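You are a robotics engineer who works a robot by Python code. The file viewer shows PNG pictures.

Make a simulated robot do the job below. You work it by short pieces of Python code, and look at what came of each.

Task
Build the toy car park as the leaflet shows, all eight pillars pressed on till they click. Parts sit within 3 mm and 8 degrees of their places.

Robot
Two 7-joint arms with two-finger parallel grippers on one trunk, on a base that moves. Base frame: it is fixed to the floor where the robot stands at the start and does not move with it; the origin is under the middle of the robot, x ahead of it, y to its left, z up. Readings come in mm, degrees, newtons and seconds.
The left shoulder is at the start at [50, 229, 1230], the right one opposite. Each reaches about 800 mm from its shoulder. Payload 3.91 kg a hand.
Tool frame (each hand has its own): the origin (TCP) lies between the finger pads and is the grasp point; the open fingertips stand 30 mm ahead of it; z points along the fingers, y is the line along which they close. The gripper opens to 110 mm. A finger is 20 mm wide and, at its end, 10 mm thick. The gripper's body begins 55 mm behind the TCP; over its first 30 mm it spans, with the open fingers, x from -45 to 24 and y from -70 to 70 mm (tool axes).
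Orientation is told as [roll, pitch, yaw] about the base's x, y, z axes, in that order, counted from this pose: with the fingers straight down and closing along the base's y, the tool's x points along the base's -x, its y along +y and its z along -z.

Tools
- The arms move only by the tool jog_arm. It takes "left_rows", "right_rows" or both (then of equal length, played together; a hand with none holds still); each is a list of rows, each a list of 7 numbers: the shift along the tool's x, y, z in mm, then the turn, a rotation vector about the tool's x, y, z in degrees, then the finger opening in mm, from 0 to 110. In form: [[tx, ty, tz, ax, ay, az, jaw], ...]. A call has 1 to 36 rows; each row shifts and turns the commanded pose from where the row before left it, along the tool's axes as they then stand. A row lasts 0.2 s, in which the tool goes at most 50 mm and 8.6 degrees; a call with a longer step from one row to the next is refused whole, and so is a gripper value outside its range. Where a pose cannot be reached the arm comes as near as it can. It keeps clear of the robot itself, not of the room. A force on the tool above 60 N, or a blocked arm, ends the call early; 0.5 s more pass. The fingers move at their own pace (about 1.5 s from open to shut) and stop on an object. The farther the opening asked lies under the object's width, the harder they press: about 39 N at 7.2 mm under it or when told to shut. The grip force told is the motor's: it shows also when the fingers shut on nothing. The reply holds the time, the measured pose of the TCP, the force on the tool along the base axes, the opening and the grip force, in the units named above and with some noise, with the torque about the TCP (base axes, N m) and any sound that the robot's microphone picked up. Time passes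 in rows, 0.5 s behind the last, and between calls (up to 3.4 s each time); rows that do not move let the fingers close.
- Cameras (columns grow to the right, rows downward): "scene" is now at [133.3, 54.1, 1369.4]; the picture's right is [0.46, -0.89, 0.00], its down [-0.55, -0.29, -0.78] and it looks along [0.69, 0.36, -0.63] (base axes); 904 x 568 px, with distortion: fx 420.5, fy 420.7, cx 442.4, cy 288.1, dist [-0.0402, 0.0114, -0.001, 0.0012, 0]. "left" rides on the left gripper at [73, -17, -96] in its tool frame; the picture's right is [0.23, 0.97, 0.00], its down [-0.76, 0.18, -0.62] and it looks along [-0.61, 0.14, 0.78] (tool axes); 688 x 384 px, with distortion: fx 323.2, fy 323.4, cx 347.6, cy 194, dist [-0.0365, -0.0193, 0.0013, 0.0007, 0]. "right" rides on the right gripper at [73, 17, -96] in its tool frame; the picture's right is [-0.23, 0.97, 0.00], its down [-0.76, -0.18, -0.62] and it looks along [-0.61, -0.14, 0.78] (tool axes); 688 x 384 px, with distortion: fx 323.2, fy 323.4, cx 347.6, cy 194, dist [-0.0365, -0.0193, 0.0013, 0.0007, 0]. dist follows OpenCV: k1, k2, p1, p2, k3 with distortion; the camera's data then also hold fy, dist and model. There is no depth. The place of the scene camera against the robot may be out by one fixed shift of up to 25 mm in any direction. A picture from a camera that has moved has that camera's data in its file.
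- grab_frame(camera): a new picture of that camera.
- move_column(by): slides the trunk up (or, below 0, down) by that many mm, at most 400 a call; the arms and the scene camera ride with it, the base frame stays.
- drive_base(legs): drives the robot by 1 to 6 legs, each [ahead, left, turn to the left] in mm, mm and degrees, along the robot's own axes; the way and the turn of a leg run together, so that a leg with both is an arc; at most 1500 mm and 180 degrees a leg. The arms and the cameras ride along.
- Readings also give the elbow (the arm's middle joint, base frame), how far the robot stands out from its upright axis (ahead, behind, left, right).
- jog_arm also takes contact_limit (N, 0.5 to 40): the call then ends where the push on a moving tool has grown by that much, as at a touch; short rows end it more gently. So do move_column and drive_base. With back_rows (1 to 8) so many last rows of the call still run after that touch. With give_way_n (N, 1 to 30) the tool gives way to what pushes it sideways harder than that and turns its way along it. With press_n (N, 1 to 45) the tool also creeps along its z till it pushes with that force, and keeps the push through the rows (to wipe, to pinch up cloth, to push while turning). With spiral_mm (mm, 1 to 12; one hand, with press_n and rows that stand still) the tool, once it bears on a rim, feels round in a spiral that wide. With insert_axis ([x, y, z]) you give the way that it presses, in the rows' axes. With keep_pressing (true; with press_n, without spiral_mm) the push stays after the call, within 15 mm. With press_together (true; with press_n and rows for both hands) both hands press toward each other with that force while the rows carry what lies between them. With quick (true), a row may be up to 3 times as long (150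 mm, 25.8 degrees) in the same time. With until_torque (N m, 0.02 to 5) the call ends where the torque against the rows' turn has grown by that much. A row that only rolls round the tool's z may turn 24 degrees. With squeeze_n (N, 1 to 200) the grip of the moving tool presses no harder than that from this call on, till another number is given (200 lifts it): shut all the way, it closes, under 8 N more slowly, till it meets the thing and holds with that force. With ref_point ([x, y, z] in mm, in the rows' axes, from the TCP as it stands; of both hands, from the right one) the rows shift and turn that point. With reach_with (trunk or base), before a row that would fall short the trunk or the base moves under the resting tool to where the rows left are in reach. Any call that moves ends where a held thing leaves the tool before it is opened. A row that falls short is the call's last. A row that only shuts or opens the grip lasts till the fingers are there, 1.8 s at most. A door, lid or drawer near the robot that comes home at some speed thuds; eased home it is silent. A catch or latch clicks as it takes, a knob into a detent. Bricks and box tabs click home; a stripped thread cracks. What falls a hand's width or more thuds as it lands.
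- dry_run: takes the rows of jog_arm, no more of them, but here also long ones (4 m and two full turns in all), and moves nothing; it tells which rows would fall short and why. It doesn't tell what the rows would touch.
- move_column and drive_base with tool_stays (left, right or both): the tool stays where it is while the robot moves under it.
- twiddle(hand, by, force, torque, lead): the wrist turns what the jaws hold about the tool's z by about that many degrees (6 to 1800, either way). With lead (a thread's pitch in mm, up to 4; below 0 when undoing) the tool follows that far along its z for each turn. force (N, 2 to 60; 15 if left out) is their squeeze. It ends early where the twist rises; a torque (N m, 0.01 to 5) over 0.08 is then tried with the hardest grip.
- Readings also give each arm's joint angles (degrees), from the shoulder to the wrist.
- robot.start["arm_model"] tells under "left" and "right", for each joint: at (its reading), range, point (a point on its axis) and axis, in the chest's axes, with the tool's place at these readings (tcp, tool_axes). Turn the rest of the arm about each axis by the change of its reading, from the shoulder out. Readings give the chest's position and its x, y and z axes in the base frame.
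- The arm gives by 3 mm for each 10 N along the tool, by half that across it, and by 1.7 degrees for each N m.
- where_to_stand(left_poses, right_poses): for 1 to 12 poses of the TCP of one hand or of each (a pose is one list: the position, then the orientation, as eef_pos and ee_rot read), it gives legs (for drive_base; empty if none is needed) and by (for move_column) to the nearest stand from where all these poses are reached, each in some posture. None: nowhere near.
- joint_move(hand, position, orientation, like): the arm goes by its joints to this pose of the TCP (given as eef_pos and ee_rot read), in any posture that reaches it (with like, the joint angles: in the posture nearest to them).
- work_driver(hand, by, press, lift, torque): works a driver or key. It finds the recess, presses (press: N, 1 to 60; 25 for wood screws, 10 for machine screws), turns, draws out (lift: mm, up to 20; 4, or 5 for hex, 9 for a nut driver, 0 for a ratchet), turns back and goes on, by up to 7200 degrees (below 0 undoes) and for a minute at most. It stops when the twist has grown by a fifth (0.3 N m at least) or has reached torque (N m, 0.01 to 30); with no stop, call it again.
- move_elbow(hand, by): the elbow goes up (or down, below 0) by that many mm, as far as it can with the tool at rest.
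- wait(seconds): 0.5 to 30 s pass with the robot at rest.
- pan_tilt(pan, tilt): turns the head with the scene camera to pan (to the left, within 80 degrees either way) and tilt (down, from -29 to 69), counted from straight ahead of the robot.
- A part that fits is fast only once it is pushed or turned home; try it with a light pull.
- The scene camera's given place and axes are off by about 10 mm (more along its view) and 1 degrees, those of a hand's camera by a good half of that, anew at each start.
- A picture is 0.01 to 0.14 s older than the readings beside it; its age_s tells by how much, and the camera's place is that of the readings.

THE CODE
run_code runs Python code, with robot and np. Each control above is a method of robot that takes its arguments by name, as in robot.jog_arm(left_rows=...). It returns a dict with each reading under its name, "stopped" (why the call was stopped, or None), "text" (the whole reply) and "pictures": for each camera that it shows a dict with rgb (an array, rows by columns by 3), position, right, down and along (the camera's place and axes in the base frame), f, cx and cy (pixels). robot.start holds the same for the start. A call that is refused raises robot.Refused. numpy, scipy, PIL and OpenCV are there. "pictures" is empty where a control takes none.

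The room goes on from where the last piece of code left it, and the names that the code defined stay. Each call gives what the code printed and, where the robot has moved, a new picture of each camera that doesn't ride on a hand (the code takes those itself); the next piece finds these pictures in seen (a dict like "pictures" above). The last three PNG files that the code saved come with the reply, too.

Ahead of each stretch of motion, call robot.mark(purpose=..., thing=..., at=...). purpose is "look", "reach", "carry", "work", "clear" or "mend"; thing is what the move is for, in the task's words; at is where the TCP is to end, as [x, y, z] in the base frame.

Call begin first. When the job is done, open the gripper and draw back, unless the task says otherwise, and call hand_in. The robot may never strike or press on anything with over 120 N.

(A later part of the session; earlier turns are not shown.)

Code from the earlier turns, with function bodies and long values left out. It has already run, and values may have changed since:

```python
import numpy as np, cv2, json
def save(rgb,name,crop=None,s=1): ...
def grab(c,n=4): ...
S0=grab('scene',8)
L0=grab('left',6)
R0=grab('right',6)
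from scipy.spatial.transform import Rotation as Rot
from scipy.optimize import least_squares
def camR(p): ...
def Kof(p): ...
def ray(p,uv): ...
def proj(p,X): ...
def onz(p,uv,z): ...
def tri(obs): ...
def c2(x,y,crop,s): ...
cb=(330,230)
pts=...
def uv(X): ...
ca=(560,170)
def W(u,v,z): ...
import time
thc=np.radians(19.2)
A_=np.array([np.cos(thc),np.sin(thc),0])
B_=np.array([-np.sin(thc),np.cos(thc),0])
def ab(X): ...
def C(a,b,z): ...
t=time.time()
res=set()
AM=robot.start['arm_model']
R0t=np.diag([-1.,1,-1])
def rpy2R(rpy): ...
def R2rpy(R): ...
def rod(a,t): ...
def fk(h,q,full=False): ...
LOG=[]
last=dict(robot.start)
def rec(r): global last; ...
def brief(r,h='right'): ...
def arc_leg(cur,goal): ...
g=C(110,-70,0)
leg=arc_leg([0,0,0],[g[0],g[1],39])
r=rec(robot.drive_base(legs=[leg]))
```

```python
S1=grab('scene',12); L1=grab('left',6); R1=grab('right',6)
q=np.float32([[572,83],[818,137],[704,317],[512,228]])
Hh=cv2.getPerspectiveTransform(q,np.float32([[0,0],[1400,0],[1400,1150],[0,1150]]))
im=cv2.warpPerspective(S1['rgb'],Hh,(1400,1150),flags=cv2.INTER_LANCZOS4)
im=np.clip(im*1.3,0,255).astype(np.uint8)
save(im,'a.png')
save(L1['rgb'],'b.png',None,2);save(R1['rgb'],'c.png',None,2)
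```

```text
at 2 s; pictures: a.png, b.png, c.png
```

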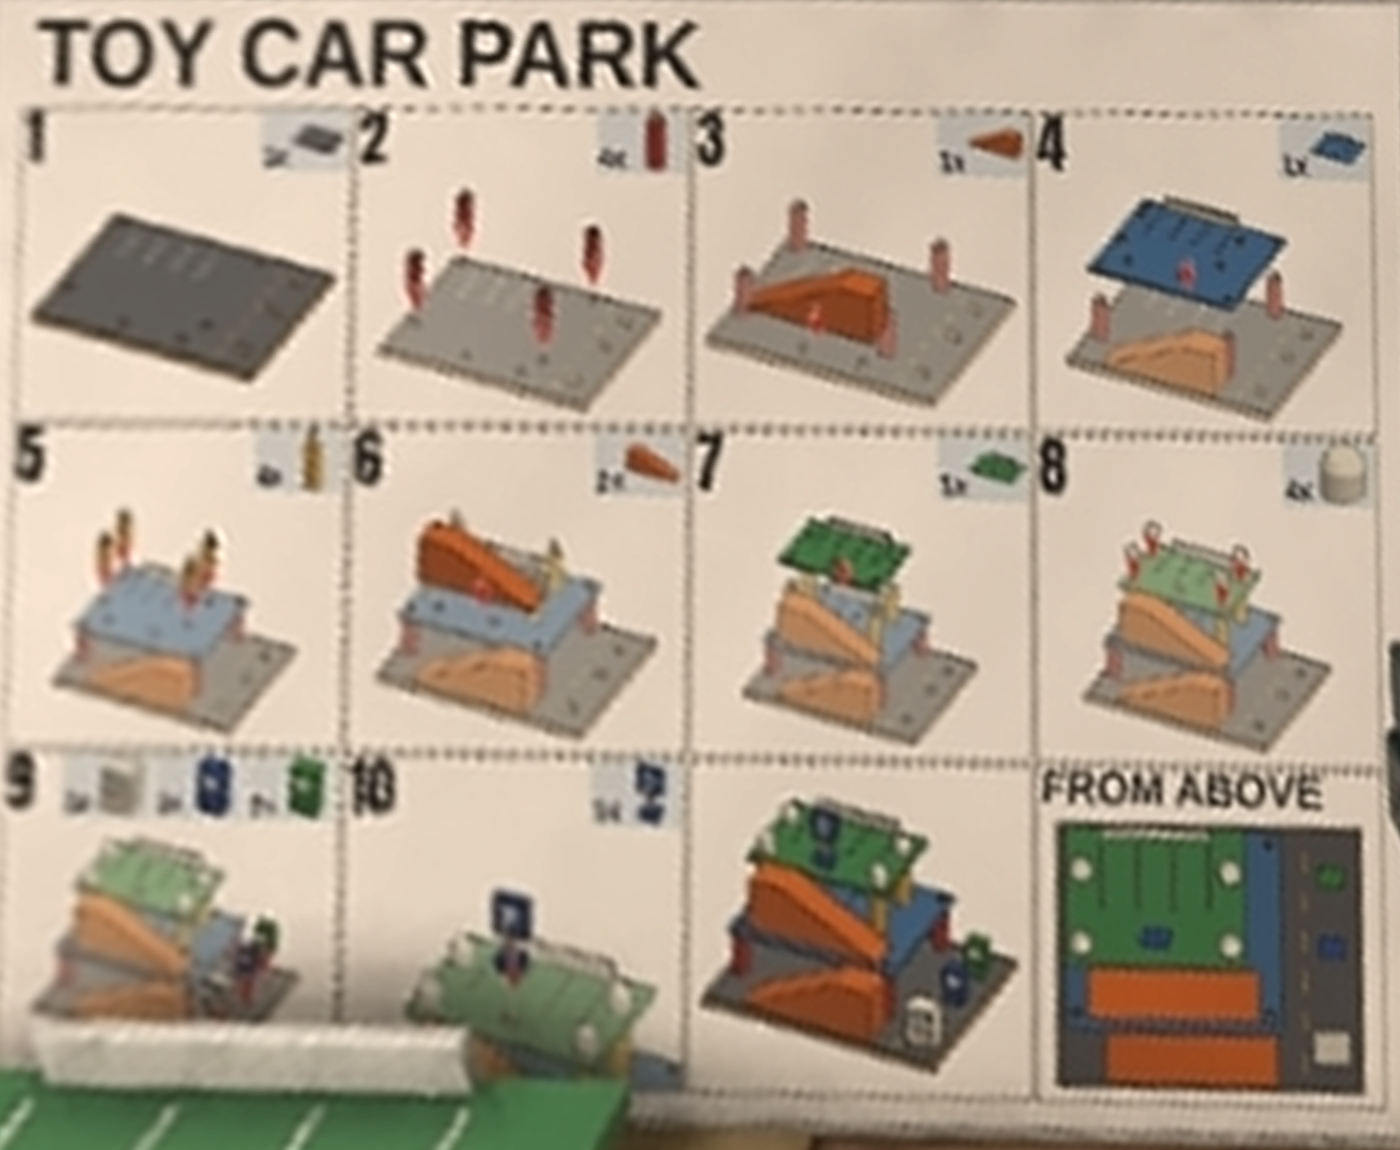

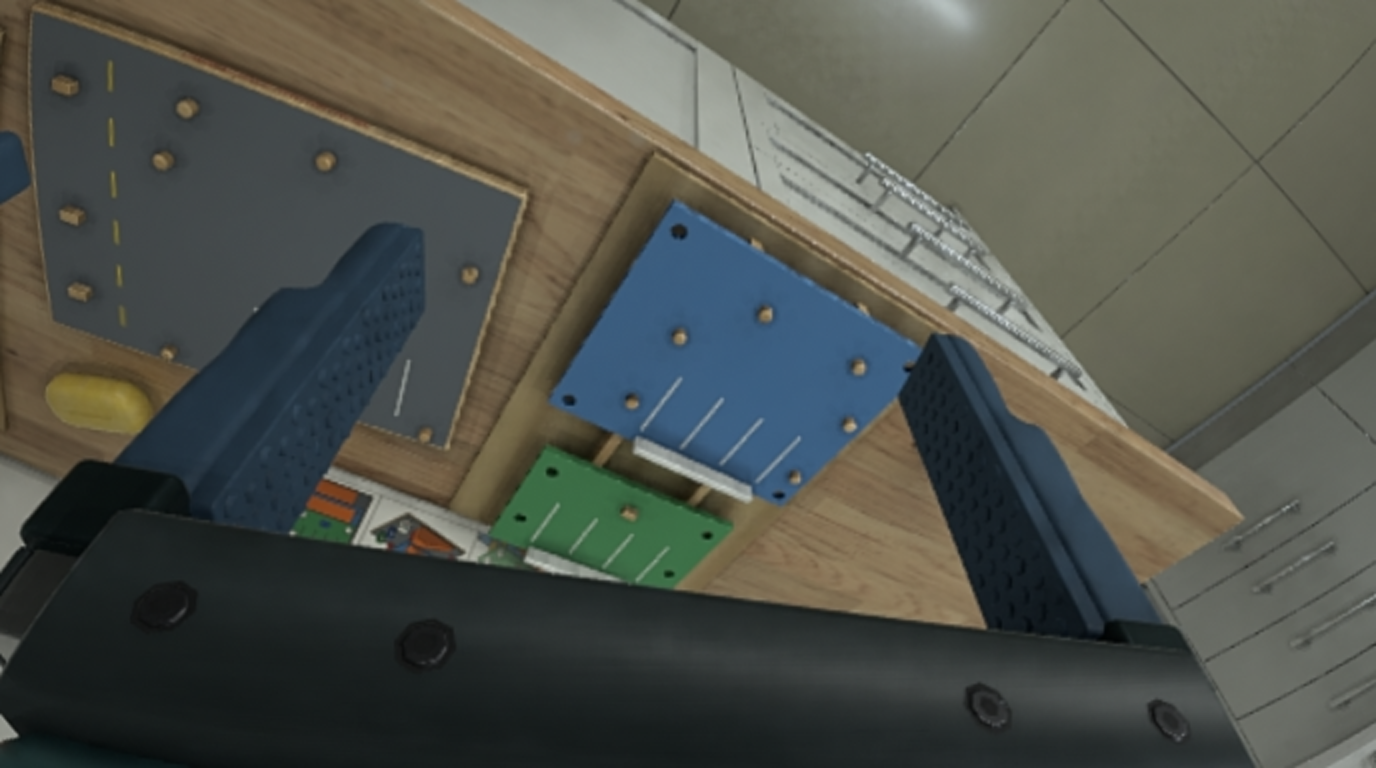

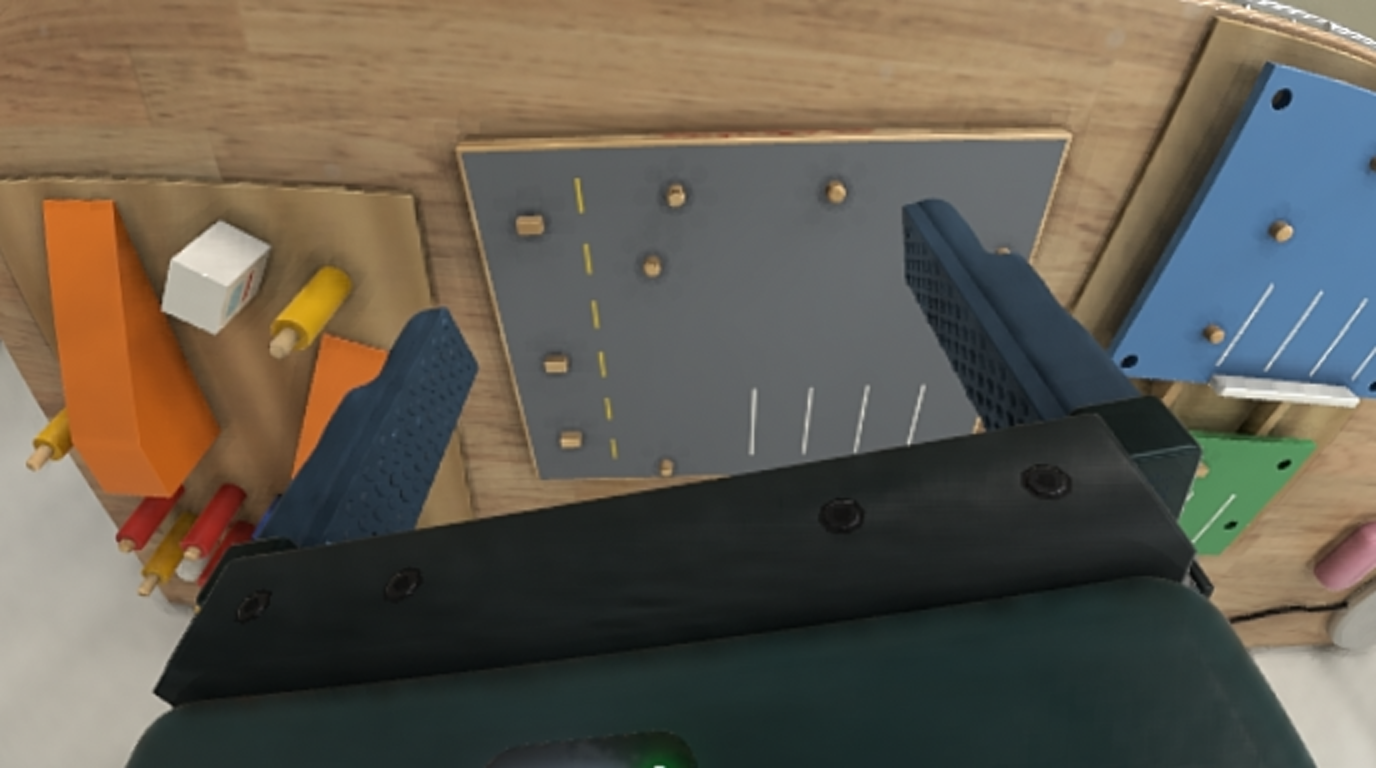

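```python
robot.mark(purpose='look',thing='parts tray',at=last['right_eef_pos'])
r=rec(robot.pan_tilt(pan=-35,tilt=42))
S2=grab('scene',10)
print({k:v for k,v in S2.items() if k!='rgb'})
p=proj(S2,C(830,-330,930))[0].astype(int);print(p)
crop2=(p[0]-170,p[1]-110,p[0]+170,p[1]+160);print(crop2)
save(S2['rgb'],'a.png',crop2,4)
```

```text
{'position': array([ 262.8,   -4.1, 1362.8]), 'right': array([ 0.1, -1. ,  0. ]), 'down': array([-0.7, -0. , -0.7]), 'along': array([ 0.7,  0.1, -0.7]), 'f': 420.5, 'cx': 442.4, 'cy': 288.1, 'fy': 420.7, 'dist': array([-0.,  0., -0.,  0.,  0.]), 'model': 'radial', 'age_s': 0.096}
[486 233]
(np.int64(316), np.int64(123), np.int64(656), np.int64(393))
at 4 s; pictures: scene, a.png
```

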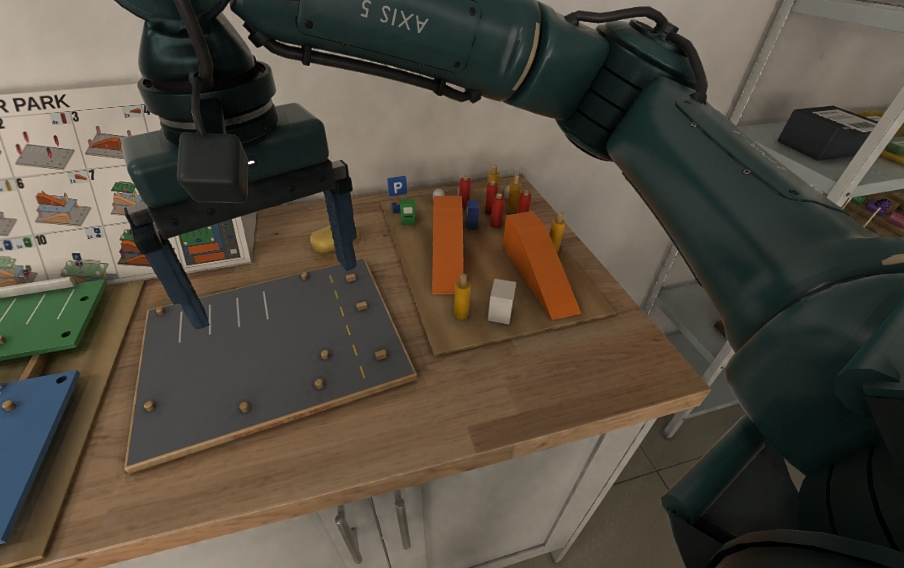

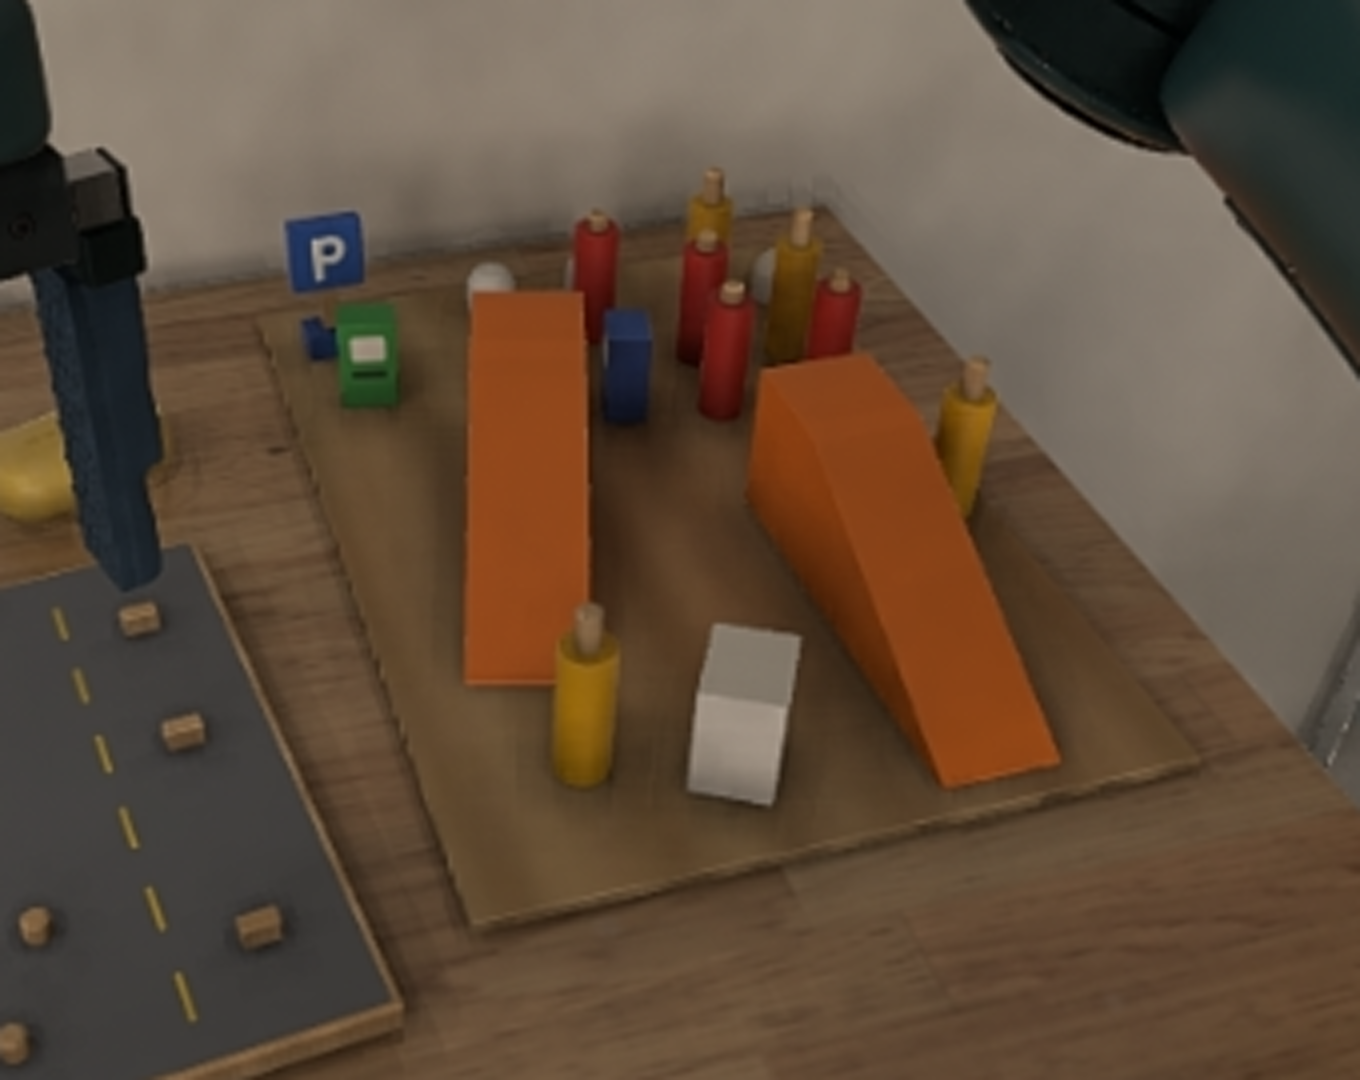

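```python
PIC={}
def addpic(n,p,cam,head=0.): p['cam']=cam;p['head']=head;p['name']=n;PIC[n]=p
for n,p,cam,hd in [('S0',S0,'scene',0),('L0',L0,'left',0),('R0',R0,'right',0),('S1',S1,'scene',39),('L1',L1,'left',39),('R1',R1,'right',39),('S2',S2,'scene',39)]: addpic(n,p,cam,hd)
OBS={}
def ob(n,d,crop=(0,0),s=1,sig=0.6):
    for k,v in d.items(): OBS[(n,k)]=(*c2(v[0],v[1],crop,s),sig)
def seq(pre,l,i0=0): return {f'{pre}{i+i0}':v for i,v in enumerate(l)}
ob('S0',seq('d',[(952,173),(966,240),(983,310),(1000,388),(1019,475),(1040,566)][::-1]),cb,5)
ob('S0',seq('w',[(337,203),(448,205),(559,207),(670,208)]),cb,5)
ob('L0',seq('d',[(539,325),(559,365),(576,402),(591,436),(606,467),(620,494)]),s=2)
ob('L0',seq('w',[(852,436),(808,444),(764,452),(720,459)]),s=2)
ob('R0',seq('d',[(1081,285),(1103,324)]),s=2)
ob('L1',seq('d',[(110,75),(111,132),(113,185),(116,232),(119,275),(122,316)]),s=2)
ob('R1',seq('d',[(578,195),(588,259),(595,314),(602,364),(608,409),(613,449)]),s=2)
ob('R1',{'w3':(753,421),'w2':(808,421)},s=2)
ob('S1',seq('d',[(758,513),(765,484),(771,458),(776,435),(781,413),(785,393)]))
ob('S1',seq('w',[(617,328),(643,340),(669,352)]))
ob('S2',seq('d',[(186,996),(155,908),(129,828),(103,753),(81,686),(60,623)]),(316,123),4)
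ob('S0',dict(bhFL=(164,573),bhFR=(719,643),bhBR=(904,332),bhBL=(440,288),ghFL=(590,188),ghFR=(924,216),ghBR=(977,133),ghBL=(665,108)),(90,200),4)
ob('L0',dict(bhFR=(1059,144),bhFL=(1365,124),bhBR=(1013,364),bhBL=(1277,339),ghFL=(1211,421),ghBL=(1184,480)),s=2)
ob('L1',dict(bhFR=(679,232),bhBR=(569,400),bhBL=(779,495),ghFR=(552,471),ghBR=(520,518),ghFL=(707,535),ghBL=(669,573)),s=2)
ob('R1',dict(bhFR=(1281,98),bhBR=(1130,360),ghFL=(1284,464),ghBL=(1231,525)),s=2)
ob('S1',dict(bhFL=(352,290),bhFR=(446,360),bhBR=(526,304),bhBL=(437,248),ghFL=(475,239),ghFR=(546,275),ghBR=(571,256),ghBL=(503,222)),sig=1)
ob('S2',dict(bhBR=(61,379),ghFR=(64,335),ghBR=(86,296)),sig=1)
ob('S0',dict(Y1=(451,580),R1=(678,285),R2=(654,224),R3=(513,176),R4=(826,298),Y2=(787,218),Y3=(675,153)),ca,5)
ob('S2',dict(Y1=(589,611),R1=(734,286),R2=(707,235),R3=(598,215),R4=(841,273),Y2=(803,214),Y3=(714,173),Y4=(978,363)),(316,123),4)
ob('R1',dict(Y1=(280,350),Y4=(34,463),R4=(125,547),R1=(191,552),Y2=(143,590)),s=2,sig=1)
ob('S0',{k:v[0] for k,v in pts.items() if k[0]=='c'},cb,5);ob('L0',{k:v[1] for k,v in pts.items() if k[0]=='c'},s=2)
ob('R1',dict(cFR=(457,148),cFL=(1072,133)),s=2); ob('L1',dict(cFL=(530,190),cFR=(34,7),cBL=(448,449)),s=2)
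ob('S2',dict(cFR=(403,1003),cBR=(192,545)),(316,123),4)
CAL={'scene':np.zeros(9),'left':np.zeros(6),'right':np.zeros(6)}
DP={}
def corr(p,cal=None,dp=None):
    c=(cal or CAL)[p['cam']]; R=camR(p); pos=np.array(p['position'],float)+R@c[3:6]
    R=R@Rot.from_rotvec(np.radians(c[:3])).as_matrix()
    if len(c)>6: pos=pos+rod(np.array([0,0,1.]),np.radians(p['head']))@c[6:9]
    d=dp if dp is not None else DP.get(p.get('name'))
    if d is not None:
        pos=pos+d[3:]; R=Rot.from_rotvec(np.radians(d[:3])).as_matrix()@R
    q=dict(p);q['position']=pos;q['right'],q['down'],q['along']=R.T; return q
PT={}
GROUPS={'plate':lambda k:k[0] in 'dwc' and (k[1:].isdigit() or k in('cFL','cFR','cBL','cBR')),'bh':lambda k:k.startswith('bh'),'gh':lambda k:k.startswith('gh'),'Rt':lambda k:k in('R1','R2','R3','R4'),'Yt':lambda k:k in('Y1','Y2','Y3','Y4')}
EXTRA=[]
def BA(verbose=True):
    from scipy.sparse import lil_matrix
    byp={}
    for (n,k),v in OBS.items(): byp.setdefault(k,[]).append(n)
    names=[k for k in byp if len(byp[k])>=2]
    for k in names:
        if k not in PT: PT[k]=tri([(corr(PIC[n]),OBS[(n,k)][:2]) for n in byp[k]])[0]
    pn=sorted({n for (n,k) in OBS if k in names}); idx={k:i for i,k in enumerate(names)}
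    per={n:([idx[k] for (m,k) in OBS if m==n and k in idx],np.array([v for (m,k),v in OBS.items() if m==n and k in idx])) for n in pn}
    grp=[[idx[k] for k in names if f(k)] for f in GROUPS.values()]
    x0=np.concatenate([CAL['scene'],CAL['left'],CAL['right']]+[DP.get(n,np.zeros(6)) for n in pn]+[PT[k] for k in names])
    o=21+6*len(pn)
    def un(x): return {'scene':x[:9],'left':x[9:15],'right':x[15:21]},x[21:o].reshape(-1,6),x[o:].reshape(-1,3)
    def f(x):
        cal,dp,X=un(x);r=[]
        for i,n in enumerate(pn):
            ii,v=per[n]; e=((proj(corr(PIC[n],cal,dp[i]),X[ii])-v[:,:2])/v[:,2:]).ravel()
            r.append(np.sign(e)*np.sqrt(2*4*(np.sqrt(1+e*e/4)-1)))
        r+= [cal['scene']/np.array([.8,.8,.8,6,6,10,12,12,12]),cal['left']/np.array([.5,.5,.5,4,4,6]),cal['right']/np.array([.5,.5,.5,4,4,6]),(dp/np.array([.06,.06,.06,.4,.4,.4])).ravel()]
        for g in grp:
            if len(g)>1: r.append((X[g,2]-X[g,2].mean())/0.2)
        for e in EXTRA: r.append(e(cal,{k:X[i] for k,i in idx.items()}))
        return np.concatenate(r)
    s=least_squares(f,x0,method='lm' )
    cal,dp,X=un(s.x);CAL.update({k:v.copy() for k,v in cal.items()})
    for i,n in enumerate(pn): DP[n]=dp[i].copy()
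    for k in names: PT[k]=X[idx[k]].copy()
    cov=np.linalg.inv(s.jac.T@s.jac);sd=np.sqrt(np.diag(cov))
    if verbose:
        with np.printoptions(precision=2):
            for k,sl in [('scene',slice(0,9)),('left',slice(9,15)),('right',slice(15,21))]: print(k,CAL[k],'+-',sd[sl])
            for n in pn:
                ii,v=per[n];e=proj(corr(PIC[n]),X[ii])-v[:,:2];en=np.linalg.norm(e,axis=1)
                print(n,len(ii),'rms %.2f'%np.sqrt((en**2).mean()),'dp',DP[n],[(names[ii[j]],round(en[j],1)) for j in range(len(ii)) if en[j]>1.5])
    return {k:sd[o+3*i:o+3*i+3] for k,i in idx.items()}
SD=BA()
for k in PT: print(k,PT[k],ab(PT[k]),SD[k])
```

```text
scene [-0.25  0.25 -0.48 -2.75  1.59 -6.44  3.32 -7.42  0.23] +- [0.14 0.25 0.2  1.49 4.73 4.34 1.72 2.49 6.66]
left [ 0.52  0.07  0.28  3.75 -2.75  6.57] +- [0.16 0.21 0.24 1.51 2.69 3.41]
right [-0.22  0.36  0.46 -0.03  3.51 -5.18] +- [0.21 0.23 0.23 2.69 2.86 4.32]
L0 20 rms 1.04 dp [-0.07  0.04 -0.04 -0.09 -0.27 -0.08] [('cFR', np.float64(4.2))]
L1 16 rms 0.69 dp [ 0.07  0.02  0.04 -0.14  0.28  0.04] [('cFL', np.float64(2.0))]
R0 2 rms 0.63 dp [-0.06  0.   -0.05  0.08 -0.34 -0.13] []
R1 19 rms 0.51 dp [ 0.06  0.04  0.04 -0.26  0.22  0.17] []
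S0 29 rms 0.49 dp [ 0.1  -0.01  0.11  0.04  0.62 -0.12] []
S1 17 rms 1.87 dp [-0.11 -0.06 -0.11  0.35 -0.53  0.03] [('bhFL', np.float64(5.3)), ('bhFR', np.float64(1.6)), ('bhBL', np.float64(2.0)), ('ghBR', np.float64(2.6)), ('ghBL', np.float64(3.6))]
S2 19 rms 0.69 dp [ 0.02 -0.02  0.    0.01  0.02  0.09] [('ghBR', np.float64(2.4))]
d0 [596.2 123.2 904. ] [603.6 -79.7 904. ] [6.1 2.6 7. ]
d1 [633.  142.3 904. ] [644.6 -73.8 904. ] [6.6 2.7 7. ]
d2 [670.1 160.7 904. ] [685.7 -68.6 904. ] [7.1 2.9 7.1]
d3 [706.8 179.3 904. ] [726.4 -63.1 904. ] [7.6 3.1 7.1]
d4 [743.6 198.  904. ] [767.4 -57.5 904. ] [8.1 3.3 7.1]
d5 [780.6 216.9 904. ] [808.5 -51.9 904. ] [8.6 3.6 7.1]
w0 [652.7 413.4 904. ] [752.4 175.7 904. ] [7.  4.6 7.1]
w1 [671.7 376.4 904. ] [758.1 134.6 904. ] [7.2 4.3 7.1]
w2 [690.4 340.3 904. ] [763.9  94.3 904. ] [7.4 4.  7.1]
w3 [709.  302.3 904. ] [768.9  52.3 904. ] [7.7 3.8 7.1]
bhFL [291.6 651.8 920.8] [489.8 519.6 920.8] [3.3 6.7 7. ]
bhFR [367.5 444.  920.8] [493.1 298.4 920.8] [3.5 4.1 7. ]
bhBR [536.1 504.9 920.8] [672.4 300.5 920.8] [5.6 5.3 7. ]
bhBL [461.4 712.9 920.8] [670.2 521.5 920.8] [5.1 7.8 7. ]
ghFL [551.4 717.4 920.5] [756.7 496.2 920.5] [6.2 8.1 7.2]
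ghFR [609.6 556.8 920.5] [758.8 325.3 920.5] [6.7 6.2 7.2]
ghBR [684.4 583.3 920.5] [838.1 325.8 920.5] [7.8 6.8 7.2]
ghBL [623.7 744.2 920.5] [833.7 497.7 920.5] [7.2 8.7 7.2]
Y1 [724.4  -4.2 974. ] [ 682.7 -242.2  974. ] [8.1 3.7 6.6]
R1 [977.3 -63.3 964.1] [ 902.1 -381.2  964.1] [12.3  5.2  7. ]
R2 [1027.1  -52.   964.1] [ 952.8 -386.9  964.1] [13.2  5.3  7. ]
R3 [1043.     3.1  964.1] [ 986.  -340.1  964.1] [13.4  5.1  7. ]
R4 [ 995.4 -115.3  964.1] [ 902.1 -436.2  964.1] [12.6  5.7  7. ]
Y2 [1035.8  -98.   974. ] [ 945.9 -433.2  974. ] [12.7  5.7  6.6]
Y3 [1075.9  -54.9  974. ] [ 998.  -405.7  974. ] [13.4  5.5  6.6]
Y4 [ 904.6 -166.4  974. ] [ 799.5 -454.6  974. ] [10.8  5.8  6.6]
cFL [438.7 360.9 904. ] [533.  196.6 904. ] [4.2 3.3 7.1]
cFR [599.   51.1 904. ] [ 582.4 -148.8  904. ] [6.2 2.8 7.1]
cBR [837.5 173.3 904. ] [ 847.9 -111.8  904. ] [9.4 3.8 7.1]
cBL [681.7 484.8 904. ] [803.2 233.6 904. ] [7.4 5.4 7.1]
at 4 s; pictures: none, as the robot has not moved
```

```python
print([ab(onz(corr(S0),p,892)) for p in [(0,360),(450,424),(900,474)]])
def basepose(r):
    ax=np.array(r['chest axes']);return [r['chest position'][0],r['chest position'][1],float(np.degrees(np.arctan2(ax[0][1],ax[0][0])))]
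g=C(158,-90,0)
leg=arc_leg(basepose(last),[g[0],g[1],69.2]);print(g,leg)
robot.mark(purpose='reach',thing='red pillar (stand at the counter)',at=[float(x) for x in C(492,158,1170)])
r=rec(robot.drive_base(legs=[leg])); print(r['text'])
HEAD=basepose(r)[2]
S3=grab('scene',6);R2=grab('right',8);addpic('S3',S3,'scene',HEAD);addpic('R2',R2,'right',HEAD)
save(R2['rgb'],'a.png',None,2)
```

```text
[array([447.2, 728. , 892. ]), array([450.1,  34.4, 892. ]), array([ 459.1, -513.2,  892. ])]
[178.8 -33.    0. ] [28.511848680912255, -42.56615058812665, 30.178680746967867]
time: 5.9
left_eef_pos: [125.3, 381.2, 1256.0]
left_ee_rot: [0.0, 0.0, 69.2]
left_contact_force: [0.7, -1.1, 0.1]
left_ft_torque: [-0.01, 0.03, -0.02]
left_width: 109.7
left_gripper_force: 0.0
left_joint angles: [144.0, 45.6, -114.6, 109.2, 128.9, -94.4, 57.1]
left_elbow: [-161.8, 300.9, 1409.6]
right_eef_pos: [412.0, 313.2, 1169.9]
right_ee_rot: [0.0, 0.0, 69.2]
right_contact_force: [0.7, 0.4, -0.3]
right_ft_torque: [-0.01, -0.02, 0.0]
right_width: 110.1
right_gripper_force: 0.2
right_joint angles: [96.3, 30.4, -73.2, 105.4, -79.0, 107.6, -102.4]
right_elbow: [639.6, 140.9, 1267.6]
trunk travel left (down, up): [-450.0, 53.0]
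robot x, y, heading: [176.0, -33.8, 69.2]
stands out: [451.0, 295.0, 507.0, 434.0]
chest position: [178.6, -33.2, 1229.4]
chest axes: [[0.3561, 0.9344, -0.0002], [-0.9344, 0.3561, 0.0006], [0.0006, 0.0, 1.0]]
head pan, tilt: [-34.9, 42.0]
at 6 s; pictures: scene, a.png
```

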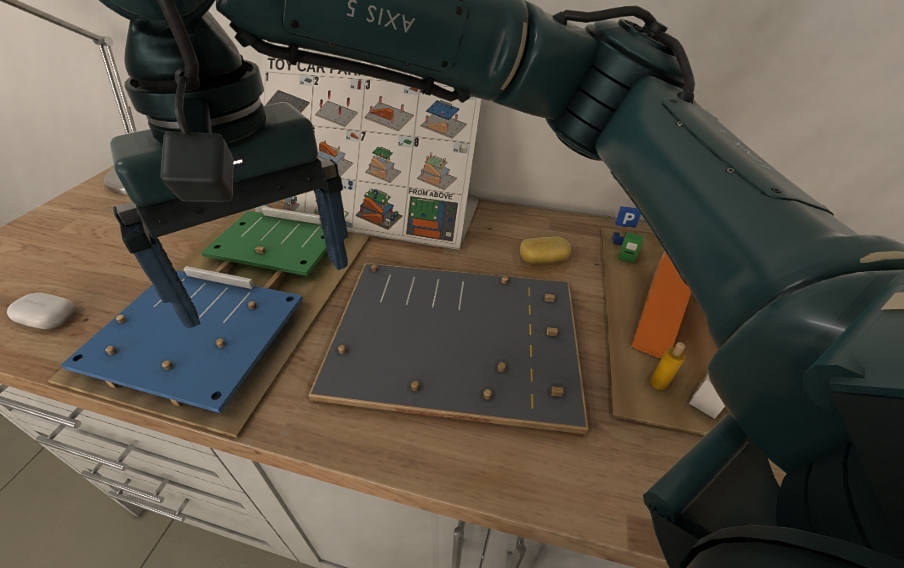

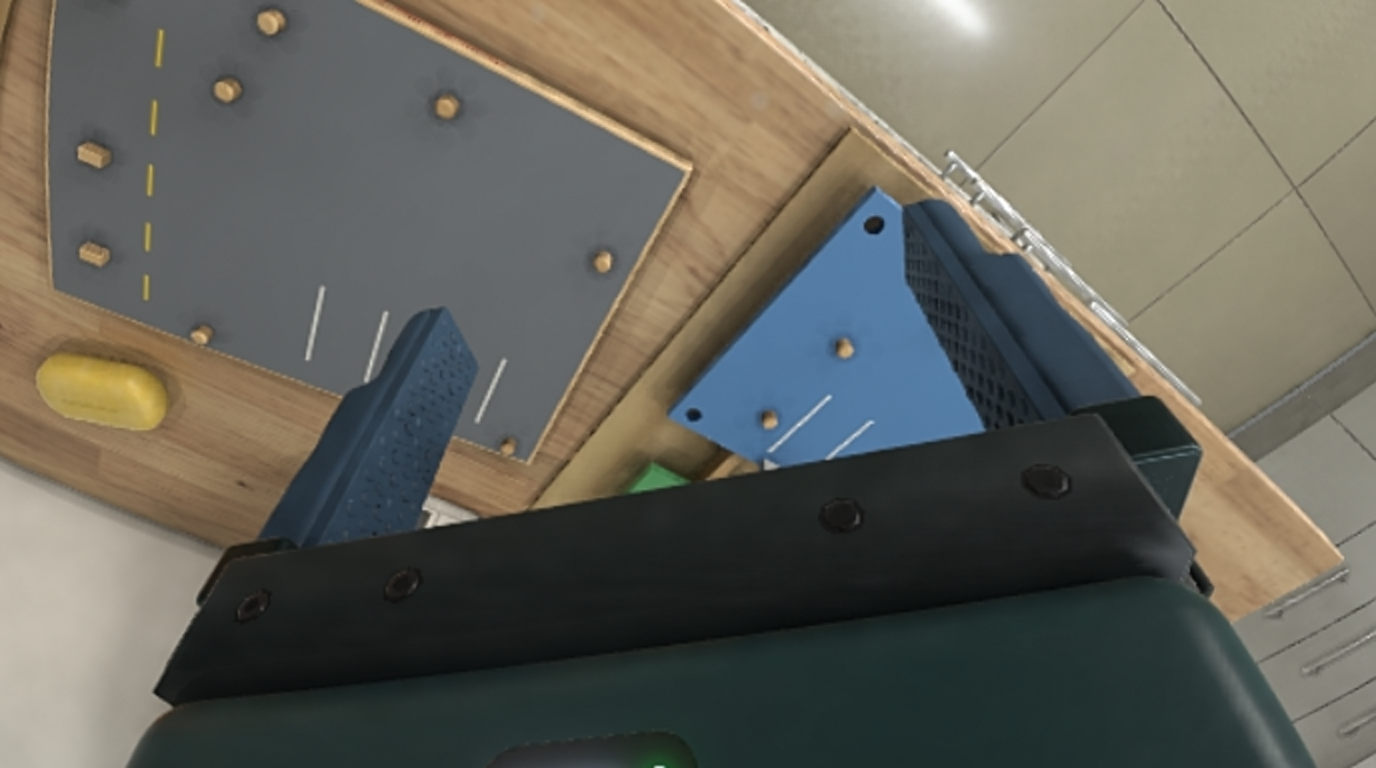

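```python
from scipy.spatial.transform import Slerp
H='right'
def pose(r=None,h='right'):
    r=r or last; return np.array(r[h+'_eef_pos'],float),rpy2R(r[h+'_ee_rot'])
def ori(yaw,tilt=0,roll=0): return rpy2R([roll,-tilt,yaw])
def rows_from(p0,R0,poses):
    rows=[];p=np.array(p0,float);R=R0
    for q,Q,j in poses:
        rows.append([float(x) for x in (*(R.T@(q-p)),*np.degrees(Rot.from_matrix(R.T@Q).as_rotvec()),j)]);p,R=np.array(q,float),Q
    return rows
def plan(p0,R0,j0,wps,v=42,w=7.5,blend=30,acc=14,vend=None):
    # wps: (pos,R,jaw); rounded corners, eased speed
    P=[np.array(p0,float)]+[np.array(x[0],float) for x in wps];Rs=[R0]+[x[1] for x in wps];J=[j0]+[x[2] for x in wps]
    n=len(wps);sl=Slerp(np.arange(n+1),Rot.from_matrix(np.array(Rs)))
    L=[max(np.linalg.norm(P[i+1]-P[i]),np.degrees(Rot.from_matrix(Rs[i].T@Rs[i+1]).magnitude())*v/w,1e-3) for i in range(n)]
    cum=np.concatenate([[0],np.cumsum(L)])
    def lin(s):
        t=np.interp(s,cum,np.arange(n+1)); return np.array([np.interp(t,np.arange(n+1),[p[k] for p in P]) for k in range(3)]),t
    S=np.linspace(0,cum[-1],800);XS=[];TS=[]
    for s in S:
        x,t=lin(s)
        for i in range(1,n):
            b=min(blend,L[i-1]*.5,L[i]*.5)
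            if abs(s-cum[i])<b:
                u=(s-cum[i]+b)/(2*b);x=(1-u)**2*lin(cum[i]-b)[0]+2*u*(1-u)*P[i]+u*u*lin(cum[i]+b)[0]
        XS.append(x);TS.append(t)
    XS=np.array(XS);TS=np.array(TS)
    vv=np.minimum(v,np.minimum(np.sqrt(2*acc*S+4),np.sqrt(2*(vend or acc)*(cum[-1]-S)+2)))
    T=np.concatenate([[0],np.cumsum(np.diff(S)/(.5*(vv[1:]+vv[:-1])))]);N=max(1,int(np.ceil(T[-1])))
    out=[]
    for k in range(1,N+1):
        s=np.interp(T[-1]*k/N,T,S);t=min(np.interp(s,S,TS),n)
        out.append((np.array([np.interp(s,S,XS[:,c]) for c in range(3)]),sl(t).as_matrix(),float(J[min(n,int(np.ceil(t-1e-9)))])))
    return out
JAW={'right':110.,'left':110.}
def go(wps,h='right',dry=False,quiet=False,pk={},**kw):
    p0,R0=pose(None,h);rows=rows_from(p0,R0,plan(p0,R0,JAW[h],wps,**pk))
    assert len(rows)<=36,len(rows)
    if dry: r=robot.dry_run(**{h+'_rows':rows});print(len(rows),r['text']);return r
    r=rec(robot.jog_arm(**{h+'_rows':rows},**kw));JAW[h]=wps[-1][2]
    if not quiet:
        brief(r,h);p,R=pose(r,h);print('  rows',len(rows),'err',p-wps[-1][0],np.degrees(Rot.from_matrix(R@wps[-1][1].T).as_rotvec()),'ab',ab(p))
        extra=[l for l in r['text'].split('\n') if not l.startswith(('left_','right_','time','trunk','robot x','stands','chest','head'))]
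        if extra: print('  ',extra)
    return r
def dry(wps,h='right'):
    p0,R0=pose(None,h);r=robot.dry_run(**{h+'_rows':rows_from(p0,R0,wps)});print(r['text']);return r
dry([(C(700,-90,1090),ori(25,5),60),(C(860,-340,1070),ori(5,15),40),(C(902,-381,955),ori(0,20),40),(C(902,-381,1050),ori(0,20),40),(C(790,205,1050),ori(60,20),40),(C(790,205,965),ori(60,20),40),
(C(986,-340,1050),ori(5,20),40),(C(986,-340,955),ori(5,20),40),(C(986,-340,1050),ori(5,20),40),(C(645,-35,1050),ori(50,20),40),(C(645,-35,965),ori(50,20),40)])
```

```text
every row is in reach
at 6 s; pictures: scene
```

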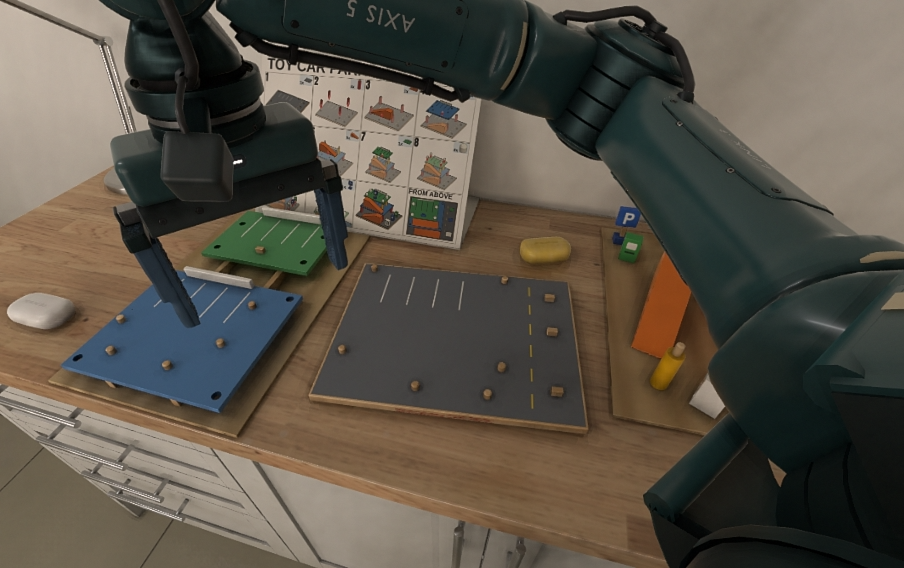

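```python
def snap(n,h='right',k=6):
    p=grab(h,k);addpic(n,p,h,HEAD)
    if h!='scene': p['tool']=pose(None,h)
    return p
robot.mark(purpose='reach',thing='red pillar',at=[float(x) for x in C(902,-381,955)])
go([(C(665,-70,1090),ori(32,6),110)])
p=snap('R3');save(p['rgb'],'a.png',None,2)
```

```text
t 8.2 stop None | pos [650.0, 152.7, 1092.2] rot [0.2, -6.0, 31.8] F [-1.6, -0.1, -0.3] T [0.02, 0.0, 0.03] w 110.1 g 0.1 q [92.0, 87.5, -81.3, 126.5, -89.4, 97.0, -104.0] elb [708.9, -148.4, 1232.9]
  rows 10 err [-1.   0.1  2.2] [ 0.2  0.1 -0.2] ab [ 664.1  -69.6 1092.2]
   ["right joints allow a turn about the tool's z of: [270.0, -60.0]"]
at 8 s; pictures: scene, a.png
```

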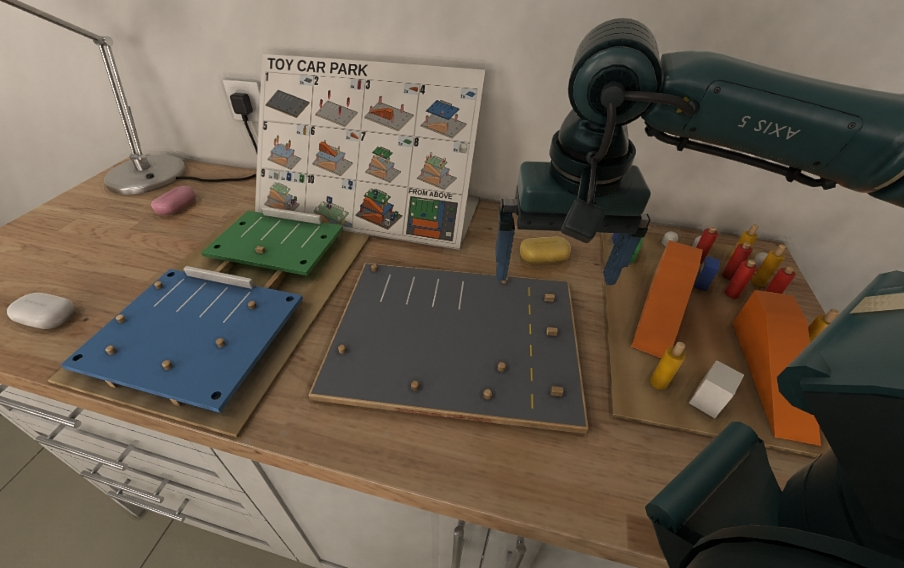

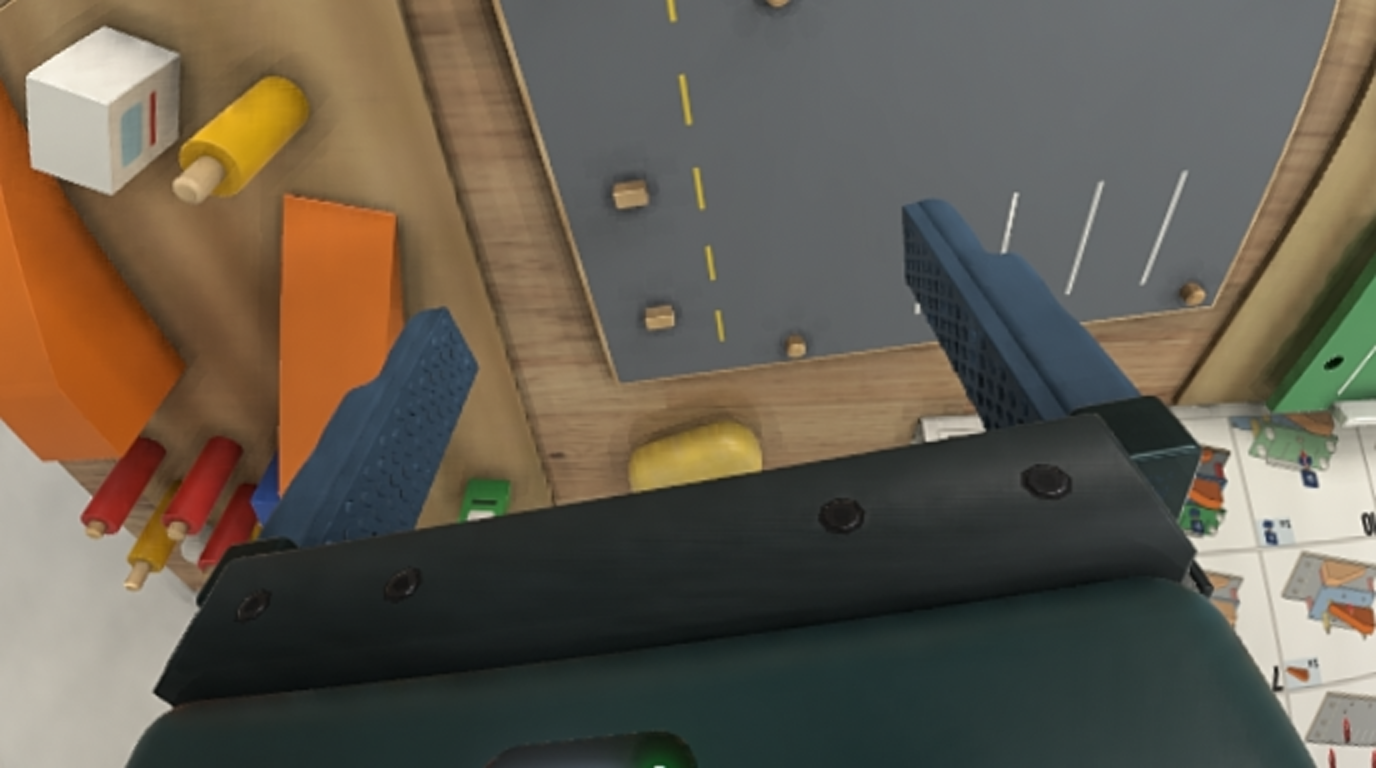

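```python
r=robot.grab_frame(camera='right');print([k for k in r.keys()]);print(r['text'])
S4=snap('S4','scene',8)
go([(C(850,-320,1060),ori(8,12),110)])
p=snap('R4');save(p['rgb'],'a.png',None,2)
```

```text
['stopped', 'text', 'taken', 'pictures']
taken
t 10.9 stop None | pos [907.9, -24.6, 1060.5] rot [-0.1, -12.2, 8.4] F [0.7, -0.2, -0.4] T [-0.01, 0.02, 0.03] w 110.1 g 0.1 q [88.8, 108.5, -86.1, 89.8, -97.9, 83.9, -137.6] elb [659.9, -244.7, 1230.9]
  rows 11 err [-0.1 -1.9  0.5] [-0.1 -0.2  0.4] ab [ 849.3 -321.8 1060.5]
   ["right joints allow a turn about the tool's z of: [310.0, -30.0]"]
at 11 s; pictures: scene, a.png
```

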